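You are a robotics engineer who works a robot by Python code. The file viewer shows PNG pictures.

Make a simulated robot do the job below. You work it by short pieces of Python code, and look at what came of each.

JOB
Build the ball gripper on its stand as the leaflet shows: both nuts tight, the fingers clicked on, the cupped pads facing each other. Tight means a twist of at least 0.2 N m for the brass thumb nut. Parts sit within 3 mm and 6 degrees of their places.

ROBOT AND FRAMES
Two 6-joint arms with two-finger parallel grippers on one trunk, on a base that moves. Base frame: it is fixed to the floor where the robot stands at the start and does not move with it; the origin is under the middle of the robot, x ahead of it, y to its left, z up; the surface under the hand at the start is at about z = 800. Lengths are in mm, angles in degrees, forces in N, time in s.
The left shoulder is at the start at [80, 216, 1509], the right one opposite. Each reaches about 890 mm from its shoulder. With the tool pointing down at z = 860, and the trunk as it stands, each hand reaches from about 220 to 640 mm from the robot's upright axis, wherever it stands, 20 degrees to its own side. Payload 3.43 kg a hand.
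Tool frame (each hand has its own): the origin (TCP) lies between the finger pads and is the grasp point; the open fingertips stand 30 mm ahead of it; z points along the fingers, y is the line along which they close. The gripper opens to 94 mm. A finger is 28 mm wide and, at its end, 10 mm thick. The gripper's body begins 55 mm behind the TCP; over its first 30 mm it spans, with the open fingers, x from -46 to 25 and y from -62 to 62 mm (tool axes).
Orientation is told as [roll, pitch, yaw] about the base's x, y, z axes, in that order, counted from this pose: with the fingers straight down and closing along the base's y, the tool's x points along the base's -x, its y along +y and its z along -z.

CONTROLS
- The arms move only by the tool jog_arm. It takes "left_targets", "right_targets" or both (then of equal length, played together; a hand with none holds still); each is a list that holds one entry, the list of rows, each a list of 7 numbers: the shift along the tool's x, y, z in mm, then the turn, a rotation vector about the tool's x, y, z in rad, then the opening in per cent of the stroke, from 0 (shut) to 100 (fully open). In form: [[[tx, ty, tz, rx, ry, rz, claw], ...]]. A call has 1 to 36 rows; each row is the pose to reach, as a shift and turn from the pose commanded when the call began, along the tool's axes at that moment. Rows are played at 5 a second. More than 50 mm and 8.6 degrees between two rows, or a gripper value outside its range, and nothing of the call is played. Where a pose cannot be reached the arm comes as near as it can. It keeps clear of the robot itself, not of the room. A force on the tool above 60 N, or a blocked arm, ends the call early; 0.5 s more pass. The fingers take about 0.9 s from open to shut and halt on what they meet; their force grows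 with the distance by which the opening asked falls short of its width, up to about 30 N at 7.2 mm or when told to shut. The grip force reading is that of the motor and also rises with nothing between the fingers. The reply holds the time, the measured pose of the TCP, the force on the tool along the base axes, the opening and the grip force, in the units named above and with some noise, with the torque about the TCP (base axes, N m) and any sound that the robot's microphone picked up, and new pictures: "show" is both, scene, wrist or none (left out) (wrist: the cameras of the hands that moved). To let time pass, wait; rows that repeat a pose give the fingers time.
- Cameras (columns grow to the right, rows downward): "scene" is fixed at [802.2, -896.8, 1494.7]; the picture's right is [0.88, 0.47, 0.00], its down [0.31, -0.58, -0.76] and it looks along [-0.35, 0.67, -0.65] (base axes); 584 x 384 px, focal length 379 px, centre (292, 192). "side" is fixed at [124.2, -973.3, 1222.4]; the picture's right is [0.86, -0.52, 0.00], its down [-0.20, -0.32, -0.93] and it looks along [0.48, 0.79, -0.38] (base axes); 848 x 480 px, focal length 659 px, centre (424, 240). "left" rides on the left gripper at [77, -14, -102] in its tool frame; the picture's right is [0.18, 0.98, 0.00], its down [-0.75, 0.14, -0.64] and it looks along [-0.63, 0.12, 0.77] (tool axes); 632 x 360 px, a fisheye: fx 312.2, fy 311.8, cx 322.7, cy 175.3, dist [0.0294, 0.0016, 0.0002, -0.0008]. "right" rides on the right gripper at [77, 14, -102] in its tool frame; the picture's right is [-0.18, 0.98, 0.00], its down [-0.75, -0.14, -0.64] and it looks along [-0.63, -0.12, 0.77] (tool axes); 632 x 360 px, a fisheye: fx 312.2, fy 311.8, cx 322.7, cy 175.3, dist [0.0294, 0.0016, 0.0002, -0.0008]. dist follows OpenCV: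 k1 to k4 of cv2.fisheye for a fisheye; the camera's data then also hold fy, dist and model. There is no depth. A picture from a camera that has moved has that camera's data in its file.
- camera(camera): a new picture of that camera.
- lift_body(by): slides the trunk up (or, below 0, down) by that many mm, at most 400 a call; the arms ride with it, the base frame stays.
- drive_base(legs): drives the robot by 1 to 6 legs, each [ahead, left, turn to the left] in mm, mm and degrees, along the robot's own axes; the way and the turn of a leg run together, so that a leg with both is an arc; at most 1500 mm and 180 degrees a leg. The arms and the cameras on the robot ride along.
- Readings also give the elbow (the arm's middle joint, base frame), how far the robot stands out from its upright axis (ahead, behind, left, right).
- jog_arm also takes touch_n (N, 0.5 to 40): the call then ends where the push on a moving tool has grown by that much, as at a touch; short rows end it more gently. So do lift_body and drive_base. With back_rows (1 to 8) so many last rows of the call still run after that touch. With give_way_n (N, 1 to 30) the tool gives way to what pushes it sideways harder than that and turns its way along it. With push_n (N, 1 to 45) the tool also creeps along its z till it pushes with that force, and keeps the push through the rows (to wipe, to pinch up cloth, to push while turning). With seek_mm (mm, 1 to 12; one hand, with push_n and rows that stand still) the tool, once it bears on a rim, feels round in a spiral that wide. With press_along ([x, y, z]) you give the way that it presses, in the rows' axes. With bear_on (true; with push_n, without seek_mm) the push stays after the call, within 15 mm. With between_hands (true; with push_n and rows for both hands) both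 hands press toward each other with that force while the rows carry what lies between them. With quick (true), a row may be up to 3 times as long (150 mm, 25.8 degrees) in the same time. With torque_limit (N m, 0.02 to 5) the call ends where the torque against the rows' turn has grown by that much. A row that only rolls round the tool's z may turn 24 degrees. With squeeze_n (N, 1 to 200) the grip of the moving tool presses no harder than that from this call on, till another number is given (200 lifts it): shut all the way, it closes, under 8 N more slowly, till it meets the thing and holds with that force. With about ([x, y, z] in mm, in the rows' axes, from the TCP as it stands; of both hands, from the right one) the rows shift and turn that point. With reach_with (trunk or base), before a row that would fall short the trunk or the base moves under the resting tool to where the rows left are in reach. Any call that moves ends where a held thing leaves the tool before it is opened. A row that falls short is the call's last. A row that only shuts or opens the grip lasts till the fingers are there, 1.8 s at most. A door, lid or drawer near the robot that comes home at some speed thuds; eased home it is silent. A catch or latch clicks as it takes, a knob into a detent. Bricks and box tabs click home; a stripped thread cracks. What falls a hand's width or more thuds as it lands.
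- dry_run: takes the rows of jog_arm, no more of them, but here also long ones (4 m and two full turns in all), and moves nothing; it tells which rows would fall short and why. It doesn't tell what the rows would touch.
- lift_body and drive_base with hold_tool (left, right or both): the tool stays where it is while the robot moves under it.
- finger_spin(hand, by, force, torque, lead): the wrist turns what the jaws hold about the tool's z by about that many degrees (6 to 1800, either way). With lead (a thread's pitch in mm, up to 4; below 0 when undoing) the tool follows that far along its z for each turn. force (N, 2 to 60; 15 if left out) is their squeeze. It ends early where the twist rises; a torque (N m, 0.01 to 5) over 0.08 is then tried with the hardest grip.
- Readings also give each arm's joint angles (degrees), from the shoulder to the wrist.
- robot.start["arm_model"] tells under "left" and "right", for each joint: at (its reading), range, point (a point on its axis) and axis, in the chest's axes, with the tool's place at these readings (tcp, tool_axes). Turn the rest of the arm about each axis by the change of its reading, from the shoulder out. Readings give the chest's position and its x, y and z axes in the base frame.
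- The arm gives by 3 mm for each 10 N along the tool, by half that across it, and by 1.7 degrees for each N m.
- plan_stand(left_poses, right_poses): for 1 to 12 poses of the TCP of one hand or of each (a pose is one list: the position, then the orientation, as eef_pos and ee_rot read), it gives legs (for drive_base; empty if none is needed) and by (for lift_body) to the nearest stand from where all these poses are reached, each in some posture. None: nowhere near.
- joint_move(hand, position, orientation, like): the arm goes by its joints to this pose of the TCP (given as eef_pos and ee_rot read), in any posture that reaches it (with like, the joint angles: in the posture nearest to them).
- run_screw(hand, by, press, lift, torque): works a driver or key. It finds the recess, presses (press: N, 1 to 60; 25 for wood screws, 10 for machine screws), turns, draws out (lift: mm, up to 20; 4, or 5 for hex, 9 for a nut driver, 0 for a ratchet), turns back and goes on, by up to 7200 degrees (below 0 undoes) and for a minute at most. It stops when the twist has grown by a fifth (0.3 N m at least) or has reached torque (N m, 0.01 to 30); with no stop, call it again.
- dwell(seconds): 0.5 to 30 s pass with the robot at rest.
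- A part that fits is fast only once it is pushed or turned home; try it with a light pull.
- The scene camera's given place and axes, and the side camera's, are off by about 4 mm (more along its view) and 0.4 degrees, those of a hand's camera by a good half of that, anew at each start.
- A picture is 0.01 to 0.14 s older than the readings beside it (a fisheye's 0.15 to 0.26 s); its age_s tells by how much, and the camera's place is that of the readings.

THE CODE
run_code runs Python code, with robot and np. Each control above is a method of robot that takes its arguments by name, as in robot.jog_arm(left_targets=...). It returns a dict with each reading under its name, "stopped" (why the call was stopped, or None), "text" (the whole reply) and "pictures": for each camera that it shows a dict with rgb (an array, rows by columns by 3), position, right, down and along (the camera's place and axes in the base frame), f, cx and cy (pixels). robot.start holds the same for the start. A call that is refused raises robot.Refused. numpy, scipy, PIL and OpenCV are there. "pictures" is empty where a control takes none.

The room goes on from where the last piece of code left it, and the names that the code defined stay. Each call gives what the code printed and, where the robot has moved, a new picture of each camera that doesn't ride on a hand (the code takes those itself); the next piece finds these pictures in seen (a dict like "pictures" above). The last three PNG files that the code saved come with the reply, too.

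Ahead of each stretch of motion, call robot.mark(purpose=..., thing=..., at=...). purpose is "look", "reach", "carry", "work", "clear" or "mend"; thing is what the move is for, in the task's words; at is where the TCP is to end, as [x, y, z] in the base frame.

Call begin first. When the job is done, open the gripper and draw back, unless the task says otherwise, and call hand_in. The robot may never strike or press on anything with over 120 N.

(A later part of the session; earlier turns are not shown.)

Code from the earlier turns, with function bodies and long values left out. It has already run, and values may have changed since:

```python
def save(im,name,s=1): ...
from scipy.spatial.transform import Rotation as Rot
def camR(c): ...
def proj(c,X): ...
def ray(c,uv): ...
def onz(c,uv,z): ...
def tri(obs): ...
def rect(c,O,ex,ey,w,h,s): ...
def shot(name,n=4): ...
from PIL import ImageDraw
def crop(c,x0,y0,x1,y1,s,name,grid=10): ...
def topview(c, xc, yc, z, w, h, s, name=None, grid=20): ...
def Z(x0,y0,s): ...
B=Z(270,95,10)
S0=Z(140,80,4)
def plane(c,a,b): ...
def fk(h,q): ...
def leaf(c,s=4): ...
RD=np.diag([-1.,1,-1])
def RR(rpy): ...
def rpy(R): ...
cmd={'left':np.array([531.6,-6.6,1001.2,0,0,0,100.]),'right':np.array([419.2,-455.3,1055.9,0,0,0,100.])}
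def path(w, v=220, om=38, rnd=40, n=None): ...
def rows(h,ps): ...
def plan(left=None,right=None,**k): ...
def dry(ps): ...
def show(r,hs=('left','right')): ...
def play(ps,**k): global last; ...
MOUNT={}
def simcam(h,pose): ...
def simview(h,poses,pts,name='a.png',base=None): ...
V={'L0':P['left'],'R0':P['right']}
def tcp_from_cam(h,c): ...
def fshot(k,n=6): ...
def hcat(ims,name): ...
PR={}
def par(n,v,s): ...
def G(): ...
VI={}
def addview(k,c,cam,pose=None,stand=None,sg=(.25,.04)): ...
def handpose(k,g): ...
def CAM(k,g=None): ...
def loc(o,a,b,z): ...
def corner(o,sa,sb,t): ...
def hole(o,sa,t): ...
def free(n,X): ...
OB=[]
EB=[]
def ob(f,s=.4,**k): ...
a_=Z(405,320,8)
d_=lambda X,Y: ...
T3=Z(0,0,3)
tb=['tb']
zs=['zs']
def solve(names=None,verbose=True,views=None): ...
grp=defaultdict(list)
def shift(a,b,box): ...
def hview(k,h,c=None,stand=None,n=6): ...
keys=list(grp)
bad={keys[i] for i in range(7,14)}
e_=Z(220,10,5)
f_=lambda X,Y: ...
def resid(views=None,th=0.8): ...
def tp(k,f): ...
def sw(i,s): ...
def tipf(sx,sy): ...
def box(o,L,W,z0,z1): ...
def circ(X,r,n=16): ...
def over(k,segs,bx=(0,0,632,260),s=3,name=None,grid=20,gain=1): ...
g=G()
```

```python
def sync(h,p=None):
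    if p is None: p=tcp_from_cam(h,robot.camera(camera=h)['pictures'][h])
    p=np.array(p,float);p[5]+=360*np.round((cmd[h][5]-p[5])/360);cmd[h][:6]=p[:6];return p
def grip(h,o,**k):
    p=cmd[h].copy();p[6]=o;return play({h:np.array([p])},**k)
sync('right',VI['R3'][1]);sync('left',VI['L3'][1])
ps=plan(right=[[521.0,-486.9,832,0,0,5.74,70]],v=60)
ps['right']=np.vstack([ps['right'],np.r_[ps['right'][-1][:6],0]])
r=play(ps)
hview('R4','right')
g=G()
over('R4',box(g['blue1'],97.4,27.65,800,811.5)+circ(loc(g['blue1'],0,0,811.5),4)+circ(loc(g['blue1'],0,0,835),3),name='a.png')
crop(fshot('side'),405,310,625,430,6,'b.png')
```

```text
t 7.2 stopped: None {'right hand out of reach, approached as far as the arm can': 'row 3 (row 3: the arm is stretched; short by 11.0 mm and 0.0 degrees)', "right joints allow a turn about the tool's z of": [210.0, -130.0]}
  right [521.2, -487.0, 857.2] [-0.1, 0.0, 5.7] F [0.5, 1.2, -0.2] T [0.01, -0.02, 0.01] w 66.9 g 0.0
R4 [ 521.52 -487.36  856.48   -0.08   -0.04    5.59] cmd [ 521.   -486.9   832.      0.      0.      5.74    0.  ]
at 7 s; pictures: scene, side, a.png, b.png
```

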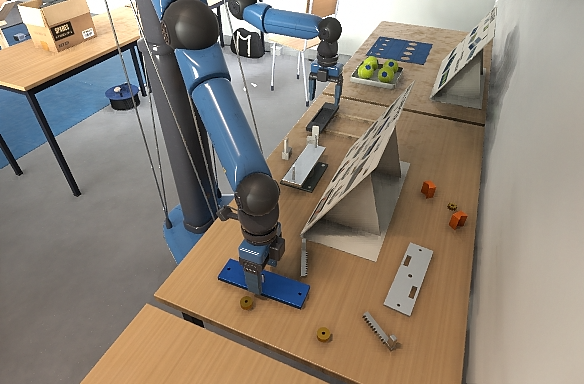

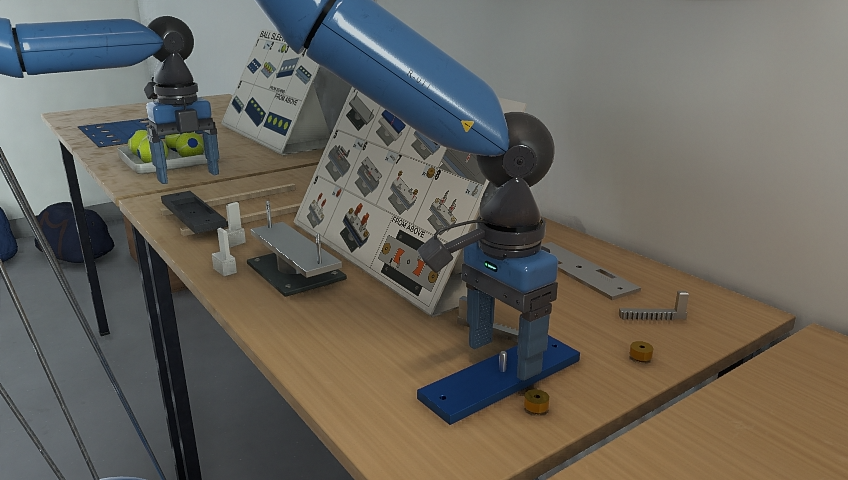

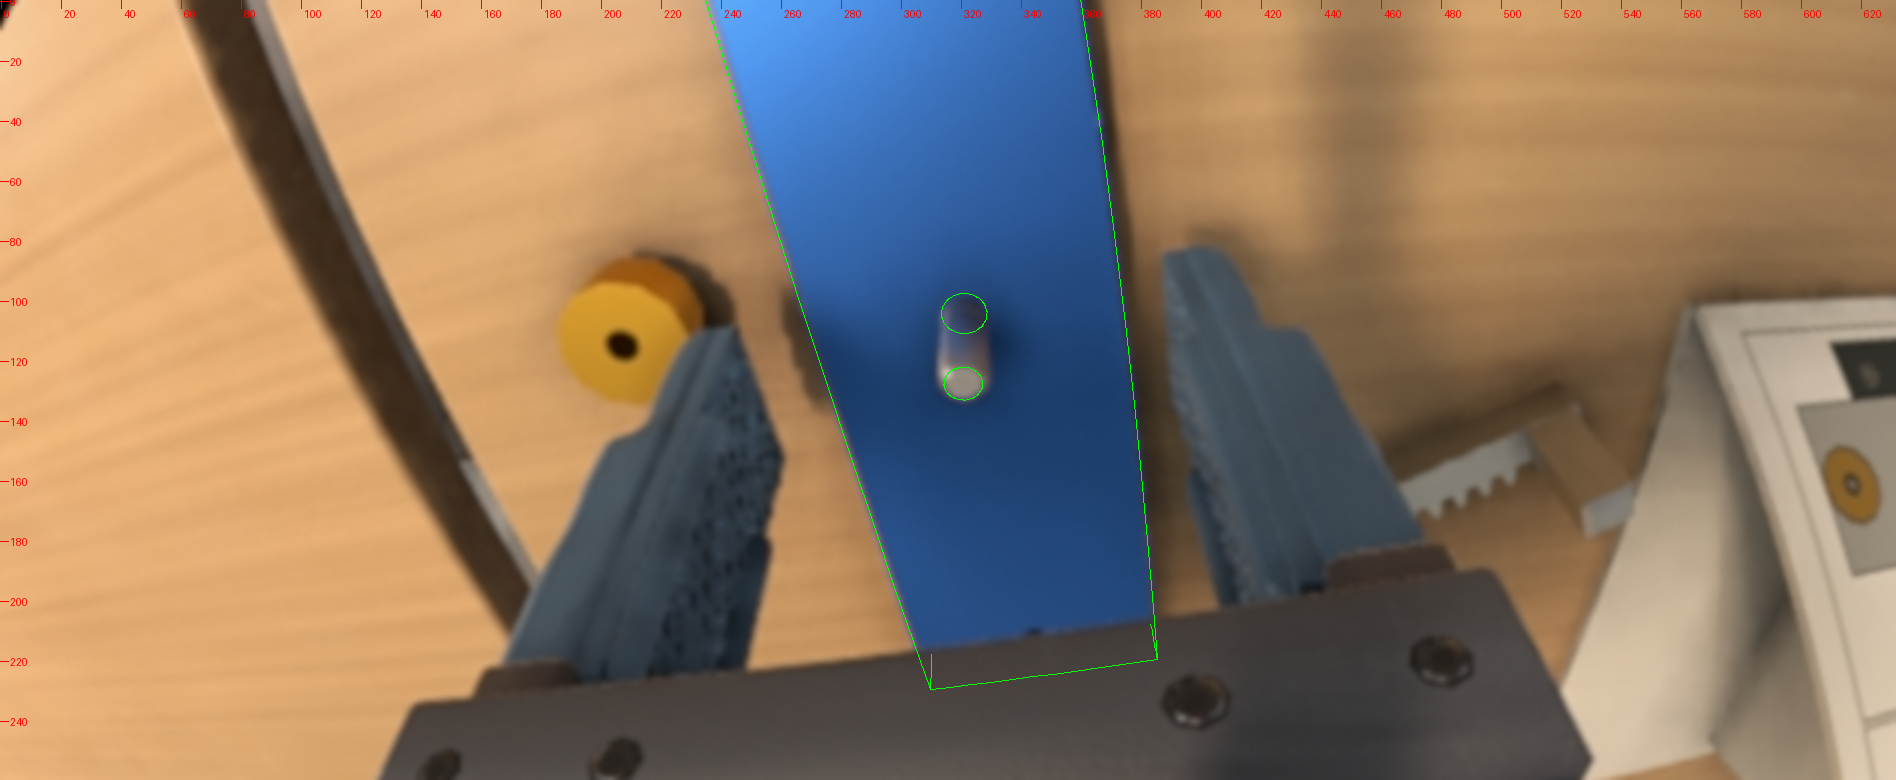

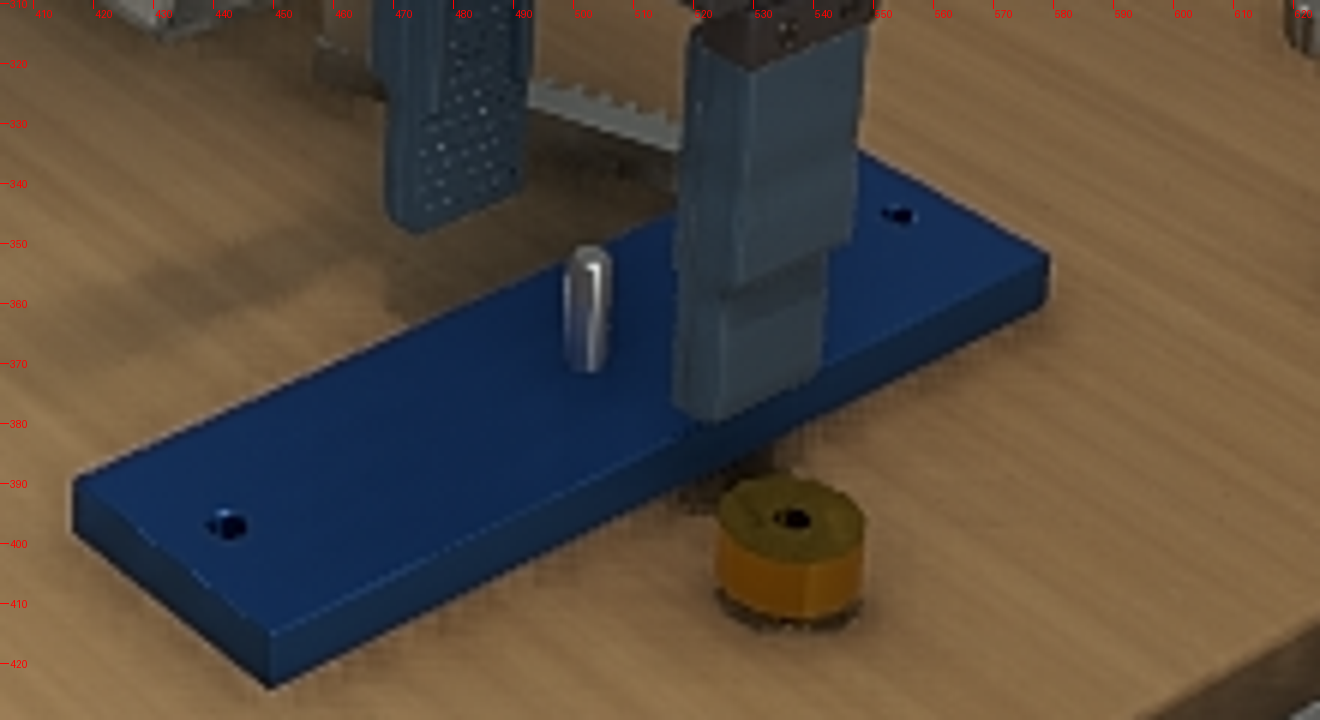

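```python
save(leaf(fshot('side'),3),'c.png')
robot.mark(purpose='reach',thing='blue base plate',at=[521,-487,832])
r=robot.lift_body(by=-24.5);show(r);print(r['chest position'])
cmd['right'][6]=70
print(sync('right'),sync('left'))
_play=play
def play(ps,check=True,**k):
    if check:
        t=dry(ps)
        if t!='every row is in reach': raise Exception(t)
    return _play(ps,**k)
if abs(cmd['right'][2]-832)<1.5:
    grip('right',0,check=False)
hview('R5','right')
over('R5',box(g['blue1'],97.4,27.65,800,811.5)+circ(loc(g['blue1'],0,0,811.5),4)+circ(loc(g['blue1'],0,0,835),3),name='a.png')
crop(fshot('side'),405,310,625,430,6,'b.png')
```

```text
t 8.2 stopped: None {}
  left [350.4, 204.6, 888.1] [0.0, 0.0, -85.3] F [-0.4, -0.3, 0.5] T [-0.02, 0.02, 0.02] w 78.9 g 0.0
  right [522.4, -487.2, 832.1] [-0.1, 0.1, 5.7] F [0.6, 0.6, -0.6] T [0.0, 0.01, 0.01] w 66.9 g 0.0
[0.5, -0.1, 1483.4]
[ 522.51 -486.86  832.15    0.     -0.03    5.71] [350.03 203.96 887.97  -0.14  -0.07 -85.37]
t 9.5 stopped: None {'left_mean force': [-0.14, -0.09, 0.18], 'right_mean force': [-0.06, 0.14, 0.14], "right joints allow a turn about the tool's z of": [210.0, -130.0]}
  right [522.4, -487.3, 832.2] [-0.1, 0.1, 5.7] F [0.1, -0.5, 0.3] T [0.07, -0.17, -0.05] w 55.5 g 29.7
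R5 [ 522.54 -486.9   832.3    -0.02    0.01    5.72] cmd [ 522.51 -486.86  832.15    0.     -0.03    5.71    0.  ]
at 10 s; pictures: scene, side, c.png, a.png, b.png
```

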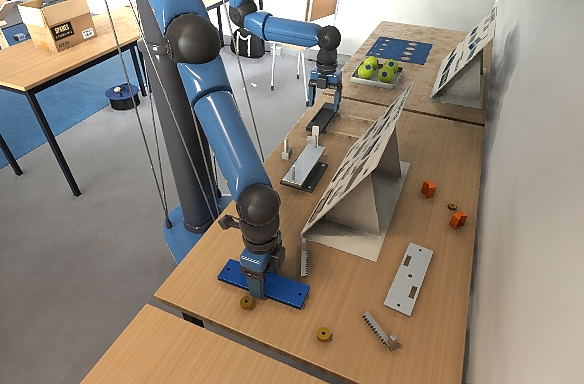

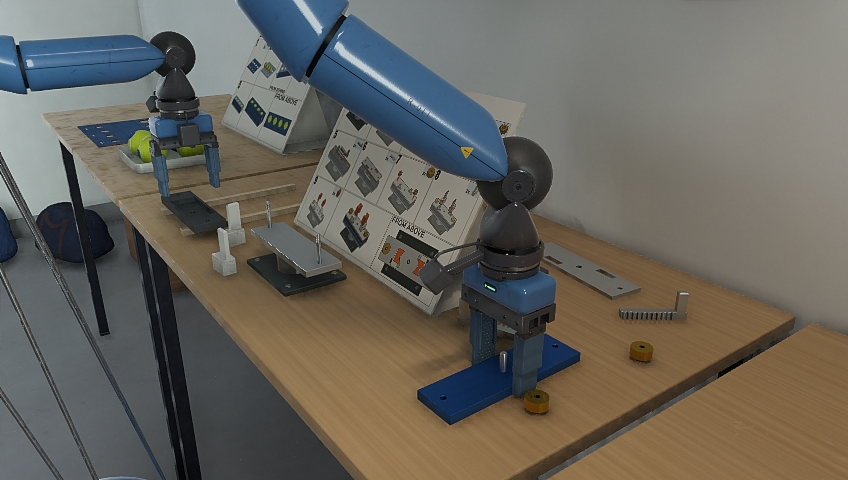

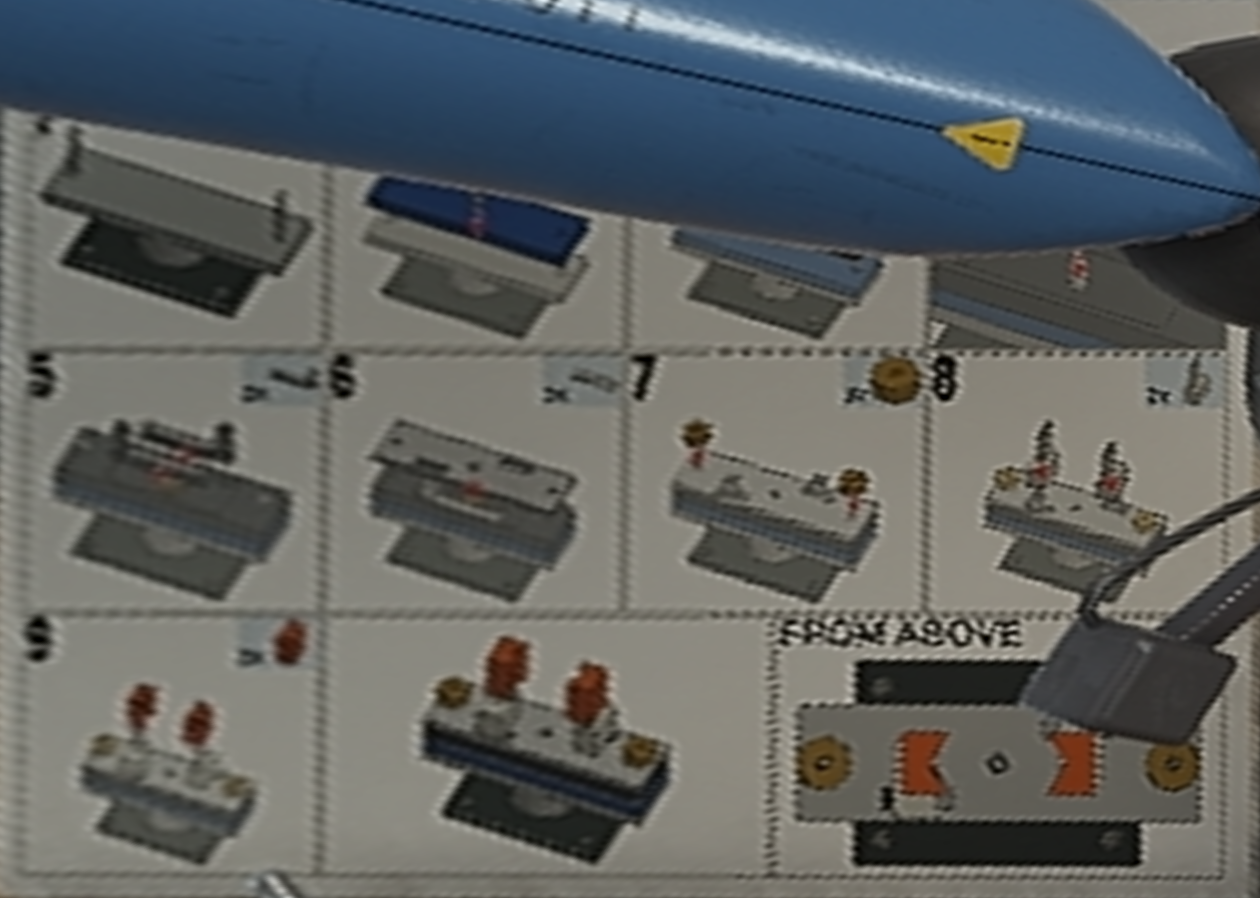

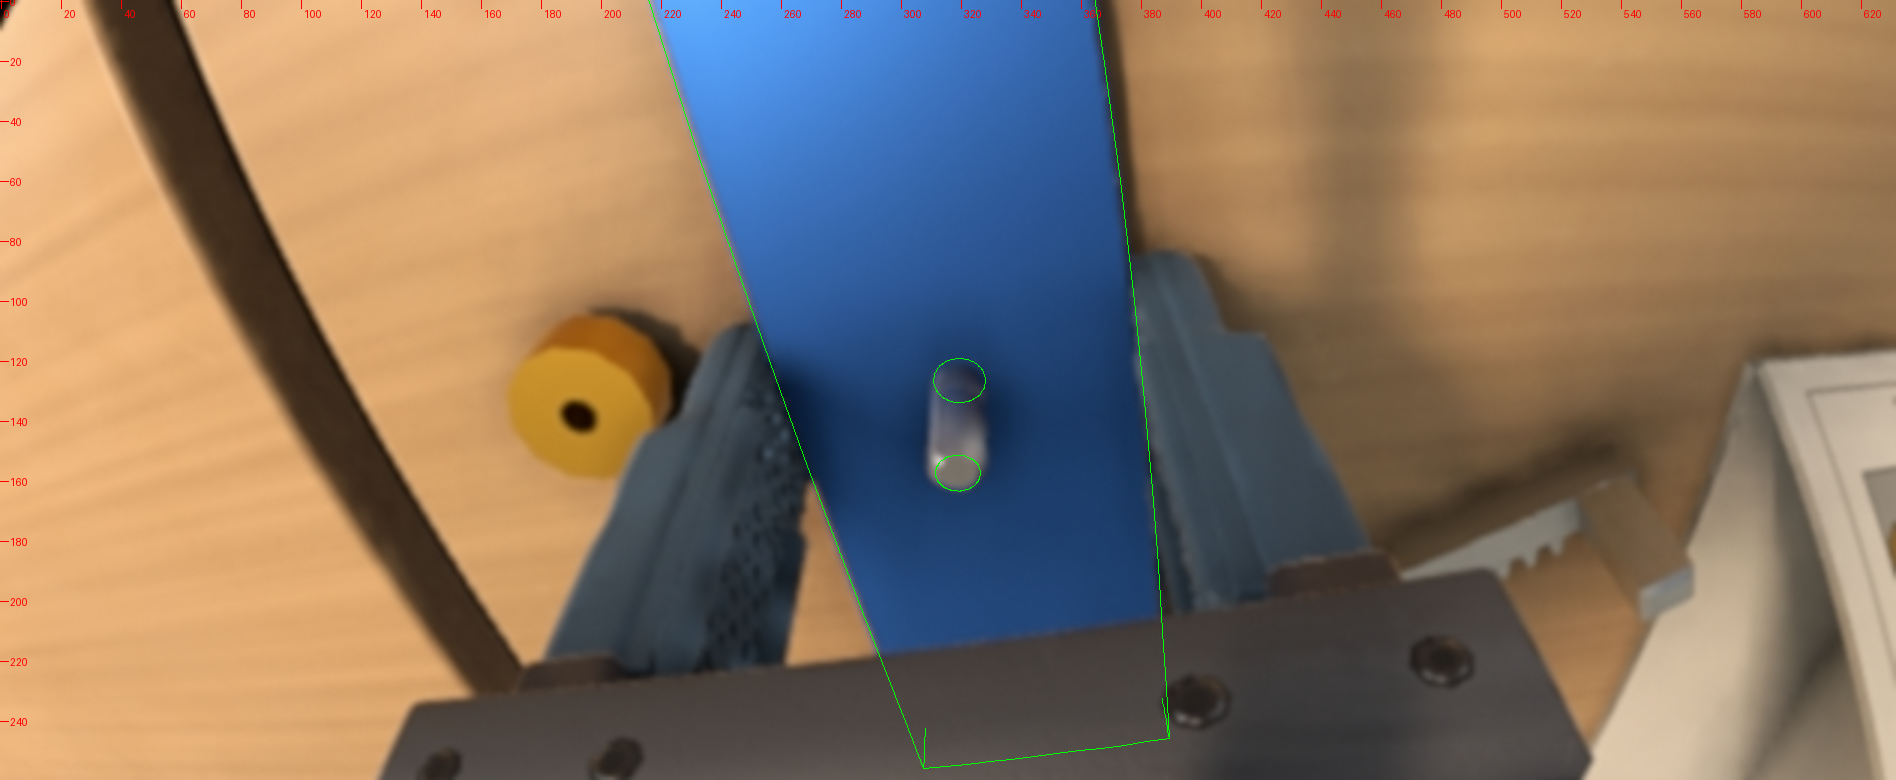

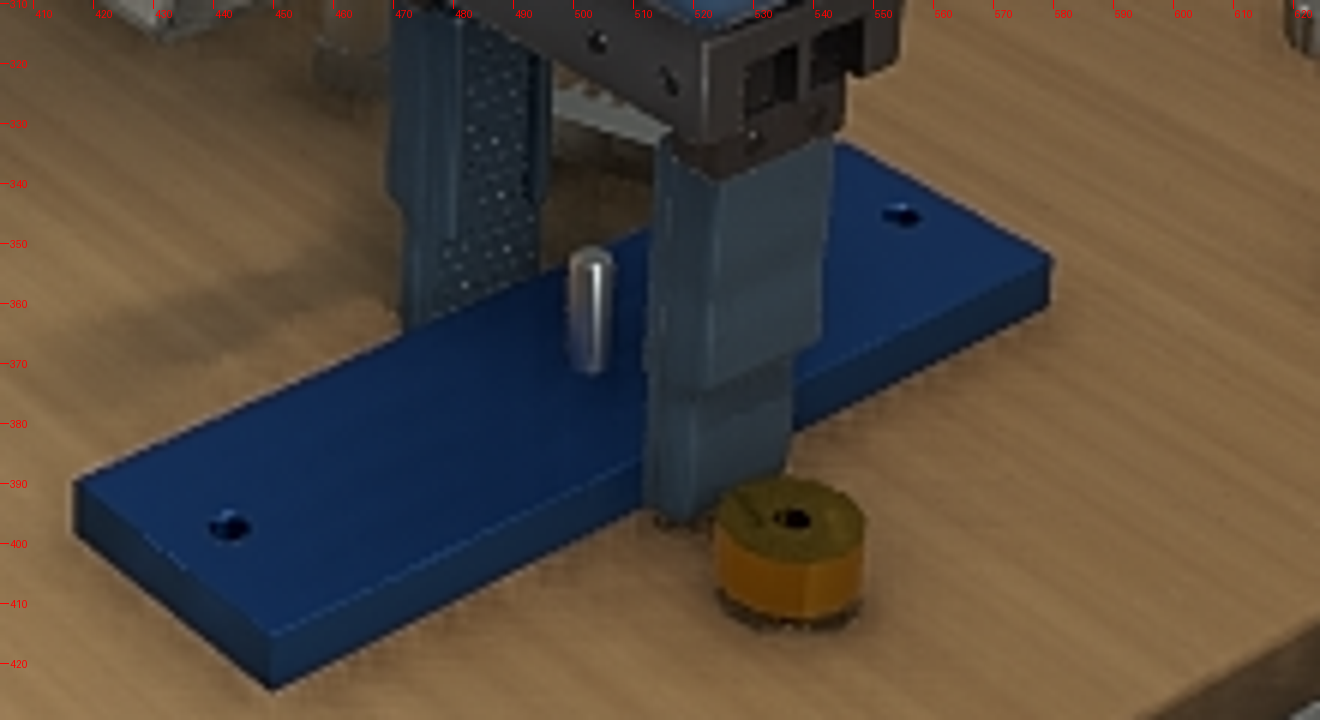

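```python
from scipy.ndimage import map_coordinates, gaussian_filter1d
def edge(k,fa,fb,t0=.05,t1=.95,n=12,w=2.5,s=.6,add=True,chan=None):
    g=G();c=CAM(k);a,b=fa(g),fb(g);ts=np.linspace(t0,t1,n);X=a+ts[:,None]*(b-a)
    uv=proj(c,X);tn=proj(c,X+(b-a)*1e-3)-uv;tn/=np.linalg.norm(tn,axis=1)[:,None];nr=np.c_[-tn[:,1],tn[:,0]]
    im=c['rgb'].astype(float);o=np.arange(-w-1.5,w+1.51,.1);out=[]
    for p,t,m in zip(uv,tn,nr):
        if not(4<p[0]<im.shape[1]-5 and 4<p[1]<im.shape[0]-5): continue
        q=p+o[:,None,None]*m+np.linspace(-1.5,1.5,5)[None,:,None]*t
        pr=np.stack([map_coordinates(im[...,j],[q[...,1],q[...,0]],order=1,mode='nearest').mean(1) for j in range(3)],1)
        d=gaussian_filter1d(pr,6,axis=0,order=1,mode='nearest')
        d=np.linalg.norm(d,axis=1) if chan is None else d@np.array(chan)
        d[np.abs(o)>w]=0;i=d.argmax()
        if d[i]>.4 and abs(o[i])<w-.15: out.append((o[i],p+o[i]*m))
    if len(out)<3: print(k,'edge: few');return
    offs=np.array([x[0] for x in out]);ii=np.arange(len(offs))
    from scipy.stats import theilslopes
    sl=theilslopes(offs,ii)[0];e=offs-sl*ii;ok=np.abs(e-np.median(e))<.6
    M=camR(c);dirs=np.array([M@ray(c,x[1]) for x,kk in zip(out,ok) if kk])
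    print(k,'edge',offs.round(1),int(ok.sum()))
    if add: EB.append((k,fa,fb,dirs,s))
for k in ('R2','R3','R4'):
    t0,t1={'R2':(.03,.55),'R3':(.25,.9),'R4':(.25,.88)}[k]
    for sb in (1,-1): edge(k,corner('blue1',-1,sb,tb),corner('blue1',1,sb,tb),t0,t1)
edge('R2',corner('blue1',-1,1,[]),corner('blue1',-1,-1,[]),.1,.9,6)
for sb in (1,-1): edge('R0',corner('blue0',-1,sb,tb),corner('blue0',1,sb,tb),.35,.95,8)
edge('R0',corner('blue0',1,1,tb),corner('blue0',1,-1,tb),.1,.9,6)
edge('L2',corner('stand',-1,1,zs),corner('stand',1,1,zs),.03,.5,8);edge('L2',corner('stand',-1,1,zs),corner('stand',1,1,zs),.72,.98,6)
edge('L2',corner('stand',-1,-1,zs),corner('stand',1,-1,zs),.62,.97,8)
edge('L2',corner('stand',1,1,zs),corner('stand',1,-1,zs),.1,.9,8);edge('L2',corner('stand',-1,1,zs),corner('stand',-1,-1,zs),.06,.4,5)
ob(lambda g:g['nut1'],R3=T3(628,335),R4=T3(622,345),R5=T3(579,416))
ob(hole('blue1',1,tb),R3=T3(1028,625))
par('hpin',24,3);ob(hole('blue1',0,tb+['hpin']),.6,R2=e_(540,946),R3=T3(959,373),R4=T3(964,384),S1=a_(786,258))
par('hous0',[349,207,94.5],[9,9,3]);par('zh',25,5);zh=['zh']
ob(hole('hous0',-1,zh),L3=T3(909,522),S0=S0(269,561))
ob(corner('hous0',-1,1,zh),.7,L3=T3(802,541),S0=S0(219,590),C0=B(360,320))
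ob(corner('hous0',-1,-1,zh),.7,L3=T3(1005,571),L1=T3(1270,84))
ob(corner('hous0',1,-1,zh),.7,L1=T3(1788,29),S0=S0(202,444),C0=B(694,100))
ob(corner('hous0',1,1,zh),.7,S0=S0(85,466),C0=B(553,70))
solve();resid()
g=G()
pts={'s1':hole('stand',-1,zs+['hstud'])(g),'s2':hole('stand',1,zs+['hstud'])(g),'a':corner('stand',-1,1,zs)(g),'b':corner('stand',-1,-1,zs)(g),'c':corner('stand',1,1,zs)(g),'d':corner('stand',1,-1,zs)(g)}
simview('right',[[460,-320,935,0,0,25],[450,-260,935,0,0,35],[360,-190,935,0,0,90],[470,-290,935,0,0,45]],pts,base=V['R5'])
```

```text
R2 edge [-0.1 -0.2  0.1 -0.8  0.1 -0.1  0.2  0.   0.   0.1  0.1  0.1] 11
R2 edge [0.1 0.2 0.2 0.2 0.3 0.3 0.3 0.3 0.4 0.4 0.4 0.4] 12
R3 edge [-0.4 -0.7 -0.2 -1.2 -0.5 -1.1 -0.7 -0.9 -0.7 -0.7 -0.4 -0.4] 12
R3 edge [-0.9 -0.8 -0.7 -0.6 -0.6 -0.7 -0.7 -0.5 -0.4 -0.3 -0.3 -0.3] 12
R4 edge [ 0.1 -0.1  0.2  0.1  0.3 -0.2 -0.2 -0.2 -0.1 -0.2  0. ] 11
R4 edge [-0.8 -0.7 -0.6 -0.5 -0.1 -0.2 -0.6 -0.5 -0.4 -0.3 -0.2 -0.1] 12
R2 edge [-0.5 -0.6 -0.7 -0.6 -0.5 -0.5] 6
R0 edge [-0.5 -0.2 -0.3 -0.3 -0.2 -0.3 -0.2 -0.2] 8
R0 edge [-0.2 -0.2 -0.2 -0.2 -0.1 -0.2  0.  -0.1] 8
R0 edge [-0.5 -0.5 -0.6 -0.6 -0.6 -0.4] 6
L2 edge [0.  0.  0.  0.1 0.2 0.2 0.1 0.1] 8
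L2 edge [0.4 0.5 0.4 0.5 0.7 0.6] 6
L2 edge [-0.1 -0.1 -0.1  0.  -0.1  0.   0.1  0. ] 8
L2 edge [0.9 0.8 0.7 0.5 0.7 0.7 0.8 1.1] 8
L2 edge [0.1 0.1 0.1 0.2 0.2] 5
scene [ 1.86  1.38 -0.24 -0.02 -0.15  0.29] +- [2.33 2.39 1.86 0.13 0.14 0.12]
side [ 0.14 -2.06 -2.17  0.14  0.01 -0.06] +- [1.25 1.53 1.21 0.09 0.07 0.08]
left [-0.4   0.81 -0.14  0.1   0.09  0.16] +- [0.23 0.4  0.92 0.09 0.06 0.06]
right [ 1.38  1.82  0.89  0.28  0.01 -0.11] +- [0.25 0.38 0.92 0.07 0.07 0.08]
zt [800.34] +- [1.]
dim [97.33 27.74 84.77] +- [0.15 0.08 0.17]
tb [11.1] +- [0.42]
zs [43.74] +- [0.59]
hstud [43.52] +- [0.64]
blue0 [ 431.4  -480.08    4.44] +- [0.57 0.36 0.15]
blue1 [ 520.89 -486.64    5.83] +- [0.55 0.22 0.09]
stand [427.16 -96.71  94.57] +- [0.48 0.27 0.11]
cover0 [ 797.32 -316.73   88.8 ] +- [1.04 1.   0.28]
tc [4.81] +- [0.9]
nut1 [ 517.86 -548.59  815.76] +- [0.58 0.34 0.95]
nut2 [ 686.02 -537.56  815.85] +- [0.81 0.56 1.08]
scr1 [385.34 -45.06 809.27] +- [0.7  0.64 1.27]
scr2 [ 394.03 -156.13  808.69] +- [0.73 0.8  1.15]
scr3 [ 467.99 -149.12  808.35] +- [1.14 2.43 1.77]
lbl [498.47  93.25 802.97] +- [1.09 1.03 2.03]
st1 [577.5  299.3  804.82] +- [1.88 2.87 2.63]
tip [13.29 47.55 30.09] +- [0.18 0.3  0.48]
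sw [ 24.31 -63.3   21.37  39.08] +- [0.69 0.82 0.33 0.59]
hpin [23.61] +- [0.4]
hous0 [347.91 207.34  94.26] +- [0.45 0.48 0.21]
zh [24.69] +- [0.8]
{'C0': 0.25, 'C1': 0.18, 'L0': 0.58, 'L1': 0.45, 'L2': 0.25, 'L3': 0.37, 'R0': 0.6, 'R1': 0.32, 'R2': 0.33, 'R3': 0.33, 'R4': 0.21, 'R5': 1.07, 'S0': 0.33, 'S1': 0.31}
38 R0 [ 463. -192.  844.] [-2.5  2.1]
46 L1 [392.  -2. 844.] [ 0.  -0.8]
55 L1 [420. -12. 888.] [-0.5  1.6]
73 L0 [498.  93. 803.] [ 0.2 -1. ]
80 R2 [ 421. -469.  811.] [-1.4  0.9]
108 R5 [ 518. -549.  816.] [-1.5 -0.3]
117 S0 [327. 108. 825.] [-1.2 -1.1]
at 10 s; pictures: a.png
```

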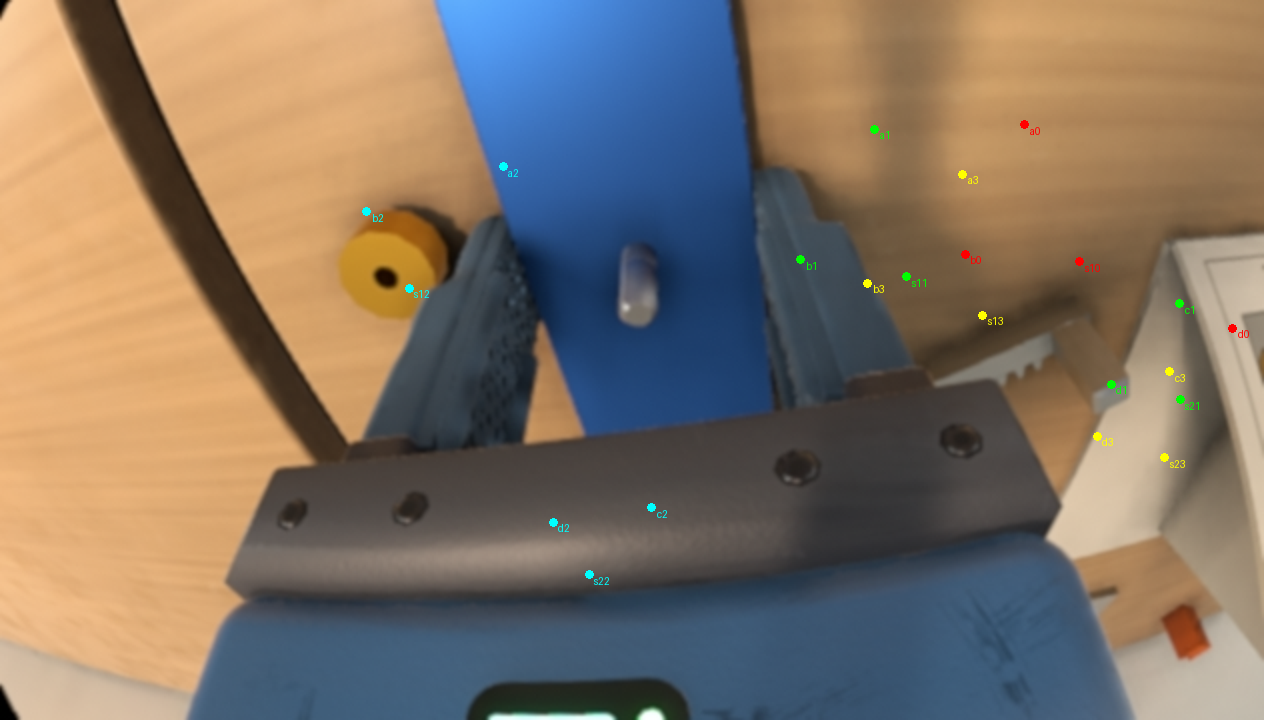

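```python
del OB[108];del OB[38]
robot.mark(purpose='carry',thing='blue base plate',at=[427.2,-95.1,876])
r=play(plan(right=[[521,-486.9,915,0,0,5.7,0],[455,-265,938,0,0,30,0]],rnd=50,v=200))
hview('R6','right');addview('S6',fshot('side'),'side');addview('C6',fshot('scene'),'scene')
def standsegs():
    g=G();z=g['zt'][0]+g['zs'][0];S=box(g['stand'],g['dim'][0],g['dim'][1],z-8,z)
    for s in (-1,1): S+=circ(hole('stand',s,zs)(g),2.7)+circ(hole('stand',s,zs+['hstud'])(g),2.7)
    return S
over('R6',standsegs(),(380,20,632,260),5,name='a.png')
crop(V['R6'],380,20,632,260,5,'b.png')
print(shift(V['R5'],V['R6'],(295,110,345,175)))
crop(V['S6'],240,130,480,300,6,'c.png')
```

```text
t 12.1 stopped: None {"right joints allow a turn about the tool's z of": [210.0, -130.0]}
  right [455.0, -263.2, 938.4] [0.2, 0.1, 30.0] F [-0.9, -0.8, -4.3] T [-0.01, 0.01, -0.05] w 55.5 g 30.3
R6 [ 453.17 -261.92  937.41    0.29    0.01   29.86] cmd [ 455. -265.  938.    0.    0.   30.    0.]
[-0.11 -0.09]
at 12 s; pictures: scene, side, a.png, b.png, c.png
```

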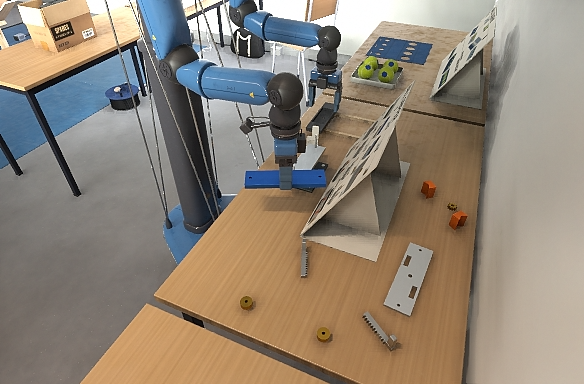

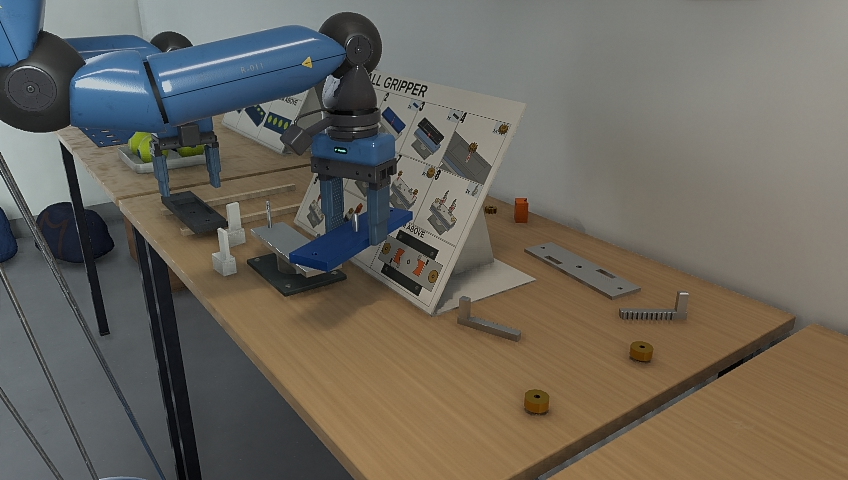

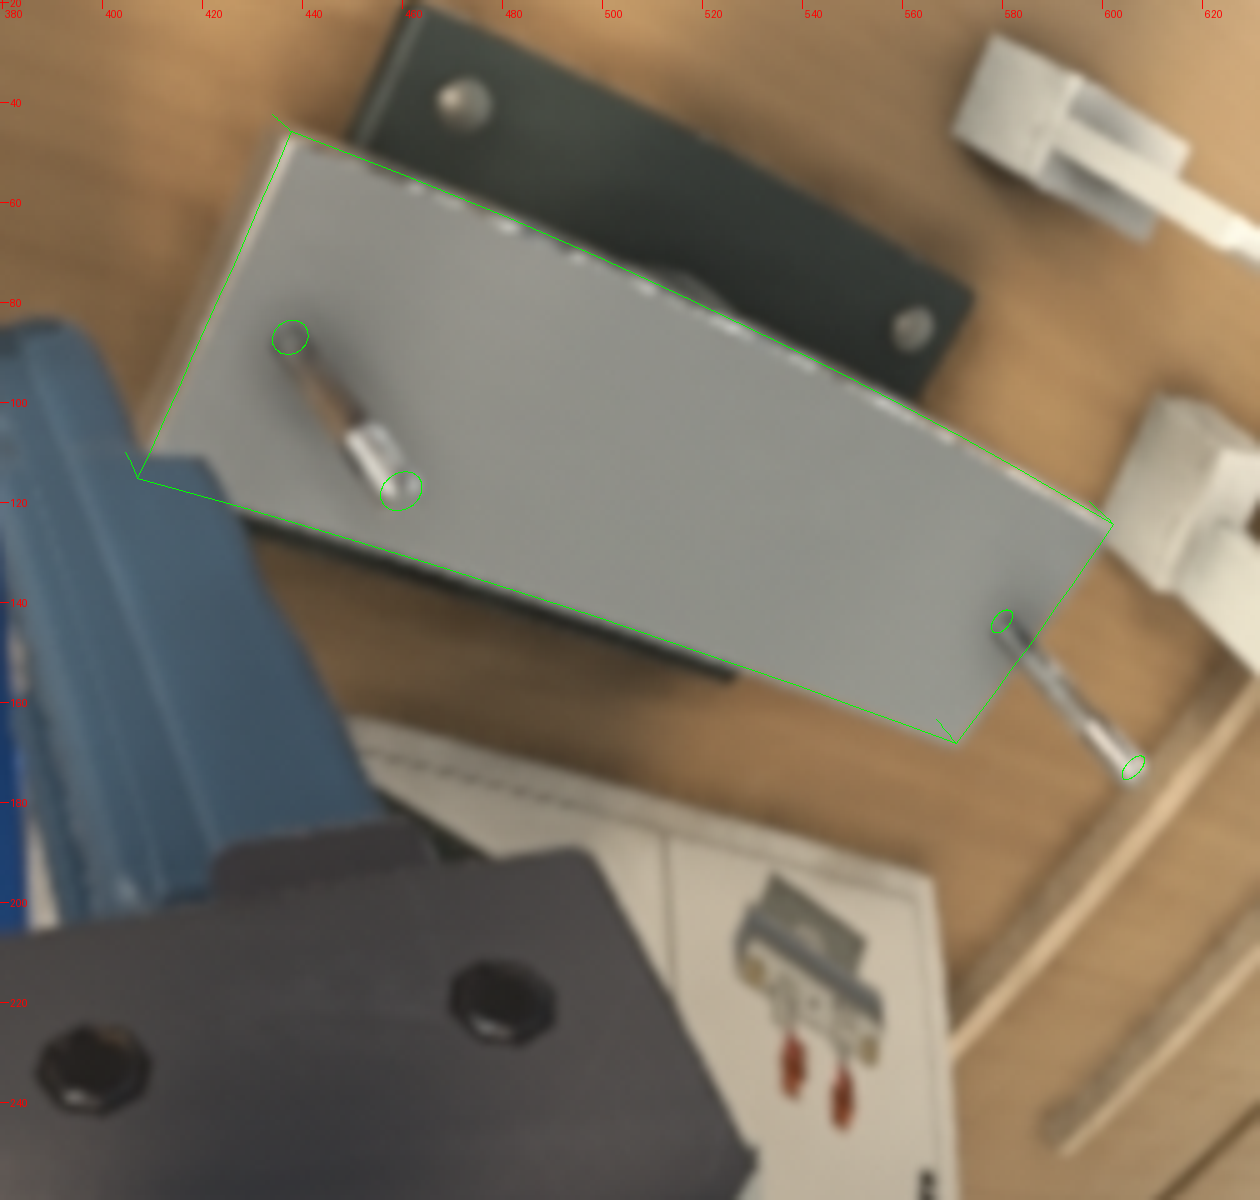

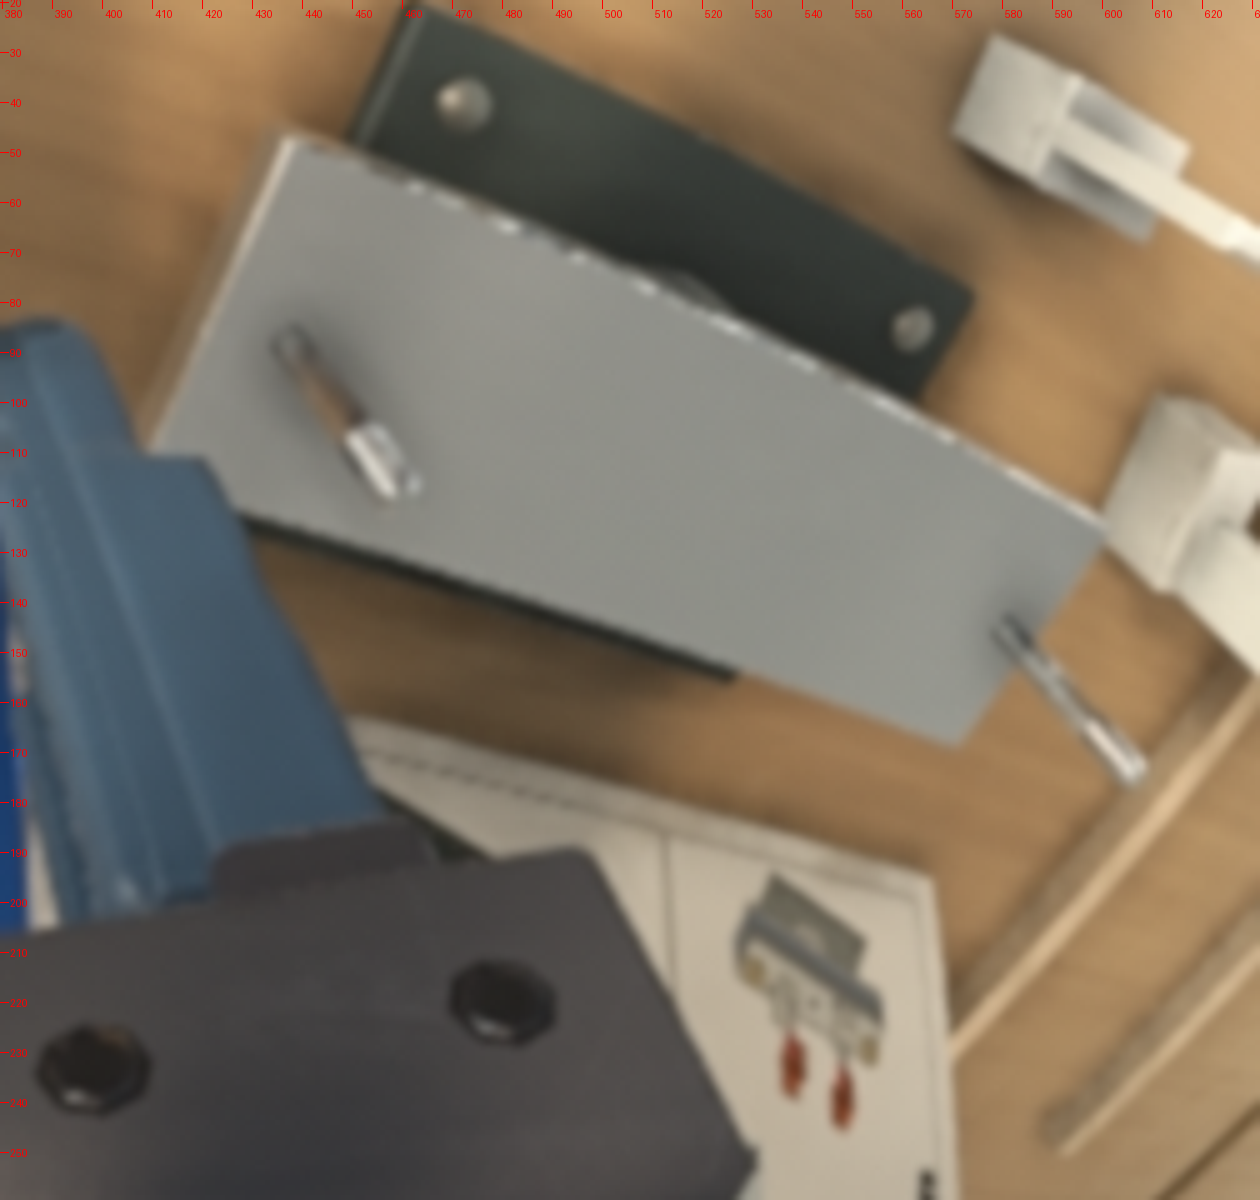

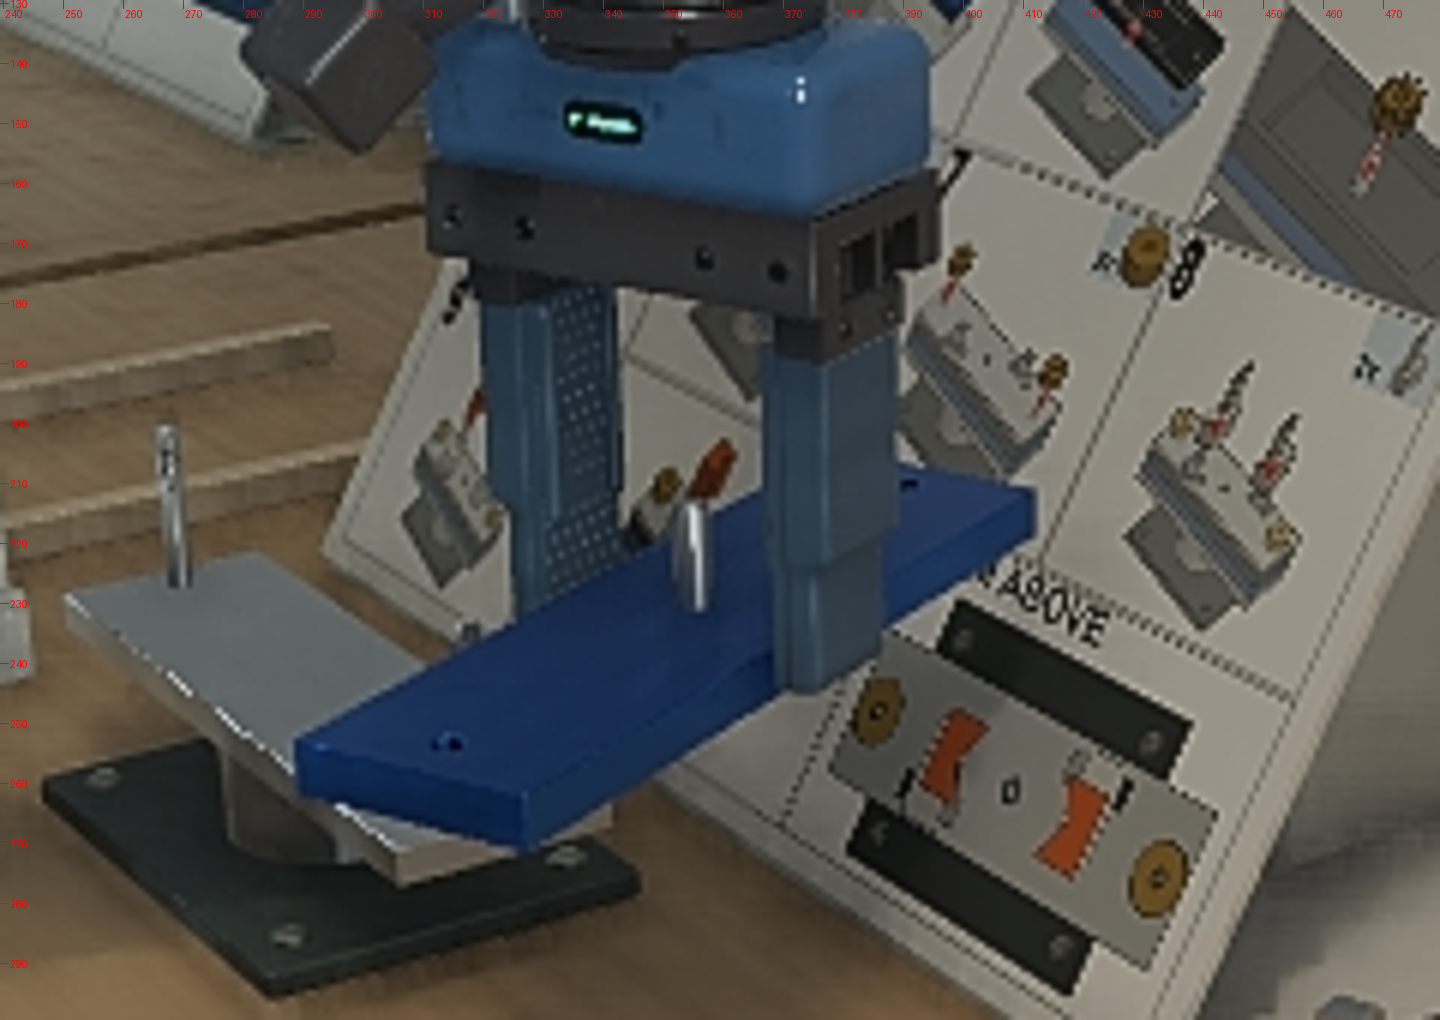

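```python
h_=Z(380,20,5)
ob(lambda g:g['scr2'],.6,R6=h_(464,104));ob(lambda g:g['scr1'],.6,R6=h_(913,329))
ob(hole('stand',-1,zs),.7,R6=h_(290,342));ob(hole('stand',1,zs),.7,R6=h_(1003,625));ob(hole('stand',-1,zs+['hstud']),.7,R6=h_(403,493));ob(hole('stand',1,zs+['hstud']),.7,R6=h_(1135,773))
edge('R6',corner('stand',-1,-1,zs),corner('stand',1,-1,zs),.15,.97,14)
edge('R6',corner('stand',-1,1,zs),corner('stand',1,1,zs),.1,.97,14,s=.9)
edge('R6',corner('stand',1,1,zs),corner('stand',1,-1,zs),.1,.9,8)
edge('R6',corner('stand',-1,1,zs),corner('stand',-1,-1,zs),.1,.6,6,s=1.)
# held parts: pose in the tool frame (forward,left,up of the part's origin; roll,pitch,yaw)
def held(k,n,f):
    def F_(g):
        p,R=handpose(k,g);o=g[n];return p+R@RD@(o[:3]+Rot.from_euler('xyz',o[3:],degrees=True).apply(np.array(f(g) if callable(f) else f,float)))
    return F_
par('blueH',[-1.6,0,-32,0,0,0],[1,1,1,.2,.4,.5])
def hc(k,n,sa,sb,t): return held(k,n,lambda g:[sa*g['dim'][0],sb*g['dim'][1],sum(g[x][0] for x in t)])
def hh(k,n,sa,t): return held(k,n,lambda g:[sa*g['dim'][2],0,sum(g[x][0] for x in t)])
edge('R6',hc('R6','blueH',-1,1,tb),hc('R6','blueH',1,1,tb),.23,.38,8);edge('R6',hc('R6','blueH',-1,-1,tb),hc('R6','blueH',1,-1,tb),.17,.38,8);edge('R6',hc('R6','blueH',-1,-1,tb),hc('R6','blueH',1,-1,tb),.6,.72,5)
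ob(hh('R6','blueH',0,tb+['hpin']),.5,R6=np.array(T3(957,472))+[-.11,-.09])
i_=Z(240,130,6)
ob(hh('R6','blueH',-1,tb),.5,S6=i_(447,743));ob(hc('R6','blueH',-1,1,tb),.5,S6=i_(295,737));ob(hc('R6','blueH',-1,-1,[]),.5,S6=i_(528,852));ob(hc('R6','blueH',1,-1,tb),.5,S6=i_(1036,488))
for (i,s),uv in zip([(3,1),(2,1),(2,-1),(3,-1)],[(452,216),(525,227),(705,259),(778,272)]): ob(tp('R6',sw(i,s)),.5,S6=i_(*uv))
solve(verbose=['left','right','zt','zs','dim','stand','blueH','hstud','vR6','vR3','vR4','vL2']);resid(['R6','S6'])
def pose_for(n,X,yaw):
    o=G()[n];Rp=Rot.from_euler('z',yaw,degrees=True)*Rot.from_euler('xyz',o[3:],degrees=True).inv()
    e=Rp.as_euler('xyz',degrees=True);e[2]+=360*np.round((yaw-o[5]-e[2])/360)
    return np.r_[np.array(X)-Rp.apply(o[:3]),e]
g=G();ZS=g['zt'][0]+g['zs'][0]
tgt=pose_for('blueH',[*g['stand'][:2],ZS],g['stand'][2]);print(tgt)
sync('right')
r=play(plan(right=[np.r_[tgt[:2],938,tgt[3:],0],np.r_[tgt[:2],929,tgt[3:],0]],v=180,rnd=25))
hview('R7','right');addview('S7',fshot('side'),'side');addview('C7',fshot('scene'),'scene')
def heldsegs(k,n,t):
    g=G();c=[(1,1),(1,-1),(-1,-1),(-1,1)];S=[]
    for i in range(4): S+=[(hc(k,n,*c[i],t)(g),hc(k,n,*c[(i+1)%4],t)(g)),(hc(k,n,*c[i],t)(g),hc(k,n,*c[i],[])(g))]
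    for s in (-1,1): S+=circ(hh(k,n,s,t)(g),3.5)
    return S
scr=lambda:sum([circ(G()[k],4) for k in('scr1','scr2','scr3')],[])
over('R7',standsegs()+heldsegs('R7','blueH',tb)+scr(),name='a.png')
over('S7',standsegs()+heldsegs('R7','blueH',tb),(230,160,360,300),8,name='b.png')
```

```text
R6 edge [0.8 0.9 1.  1.  1.1 1.  1.1 1.1 1.  1.1 1.  1.  1.  0.9] 14
R6 edge [-0.2 -0.8 -0.7 -0.6  0.6 -0.4 -0.3 -0.4 -0.5 -0.2 -0.1 -0.2 -0.2 -0.2] 13
R6 edge [-0.8 -0.8 -0.6 -0.4 -0.7 -0.5 -0.6 -0.7] 8
R6 edge [0.9 0.9 0.9 0.8 0.8 0.8] 6
R6 edge [0.8 0.8 1.  1.4 0.9 1.6 0.8] 6
R6 edge [-0.7 -0.6 -0.7 -0.7 -0.6 -0.7 -0.8] 7
R6 edge [-0.6 -0.8 -0.5 -0.5  0.2] 5
left [-0.57  1.26 -0.98  0.03  0.07  0.16] +- [0.17 0.37 0.66 0.08 0.05 0.06]
right [1.59 2.4  0.04 0.11 0.08 0.08] +- [0.17 0.35 0.65 0.07 0.06 0.06]
zt [800.5] +- [0.68]
dim [97.54 27.87 84.82] +- [0.13 0.06 0.15]
zs [43.86] +- [0.49]
hstud [43.8] +- [0.42]
stand [426.87 -97.04  94.6 ] +- [0.32 0.21 0.09]
vL2 [-0.06  0.03  0.04 -0.01  0.    0.01] +- [0.14 0.14 0.15 0.03 0.03 0.03]
vR3 [ 0.06 -0.07 -0.02 -0.   -0.    0.  ] +- [0.13 0.11 0.14 0.03 0.03 0.03]
vR4 [-0.14  0.05 -0.01  0.    0.   -0.01] +- [0.13 0.11 0.14 0.03 0.03 0.03]
vR6 [ 0.1   0.01  0.05 -0.02  0.01 -0.  ] +- [0.13 0.14 0.14 0.03 0.03 0.03]
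blueH [ -0.75  -0.15 -32.61   0.05  -0.08   0.19] +- [0.44 0.16 0.65 0.18 0.21 0.14]
{'C0': 0.25, 'C1': 0.17, 'L0': 0.53, 'L1': 0.48, 'L2': 0.27, 'L3': 0.35, 'R0': 0.22, 'R1': 0.43, 'R2': 0.3, 'R3': 0.3, 'R4': 0.23, 'R6': 0.43, 'S0': 0.39, 'S1': 0.36, 'S6': 0.33}
[426.63 -96.26 876.98  -0.05   0.08  94.41]
t 14.8 stopped: None {"right joints allow a turn about the tool's z of": [240.0, -90.0]}
  right [424.5, -101.4, 927.1] [-0.2, 0.4, 94.5] F [0.3, -1.0, -4.1] T [-0.01, 0.0, 0.0] w 55.5 g 29.9
R7 [424.47 -99.71 929.09  -0.09   0.4   94.47] cmd [426.63 -96.26 929.    -0.05   0.08  94.41   0.  ]
at 15 s; pictures: scene, side, a.png, b.png
```

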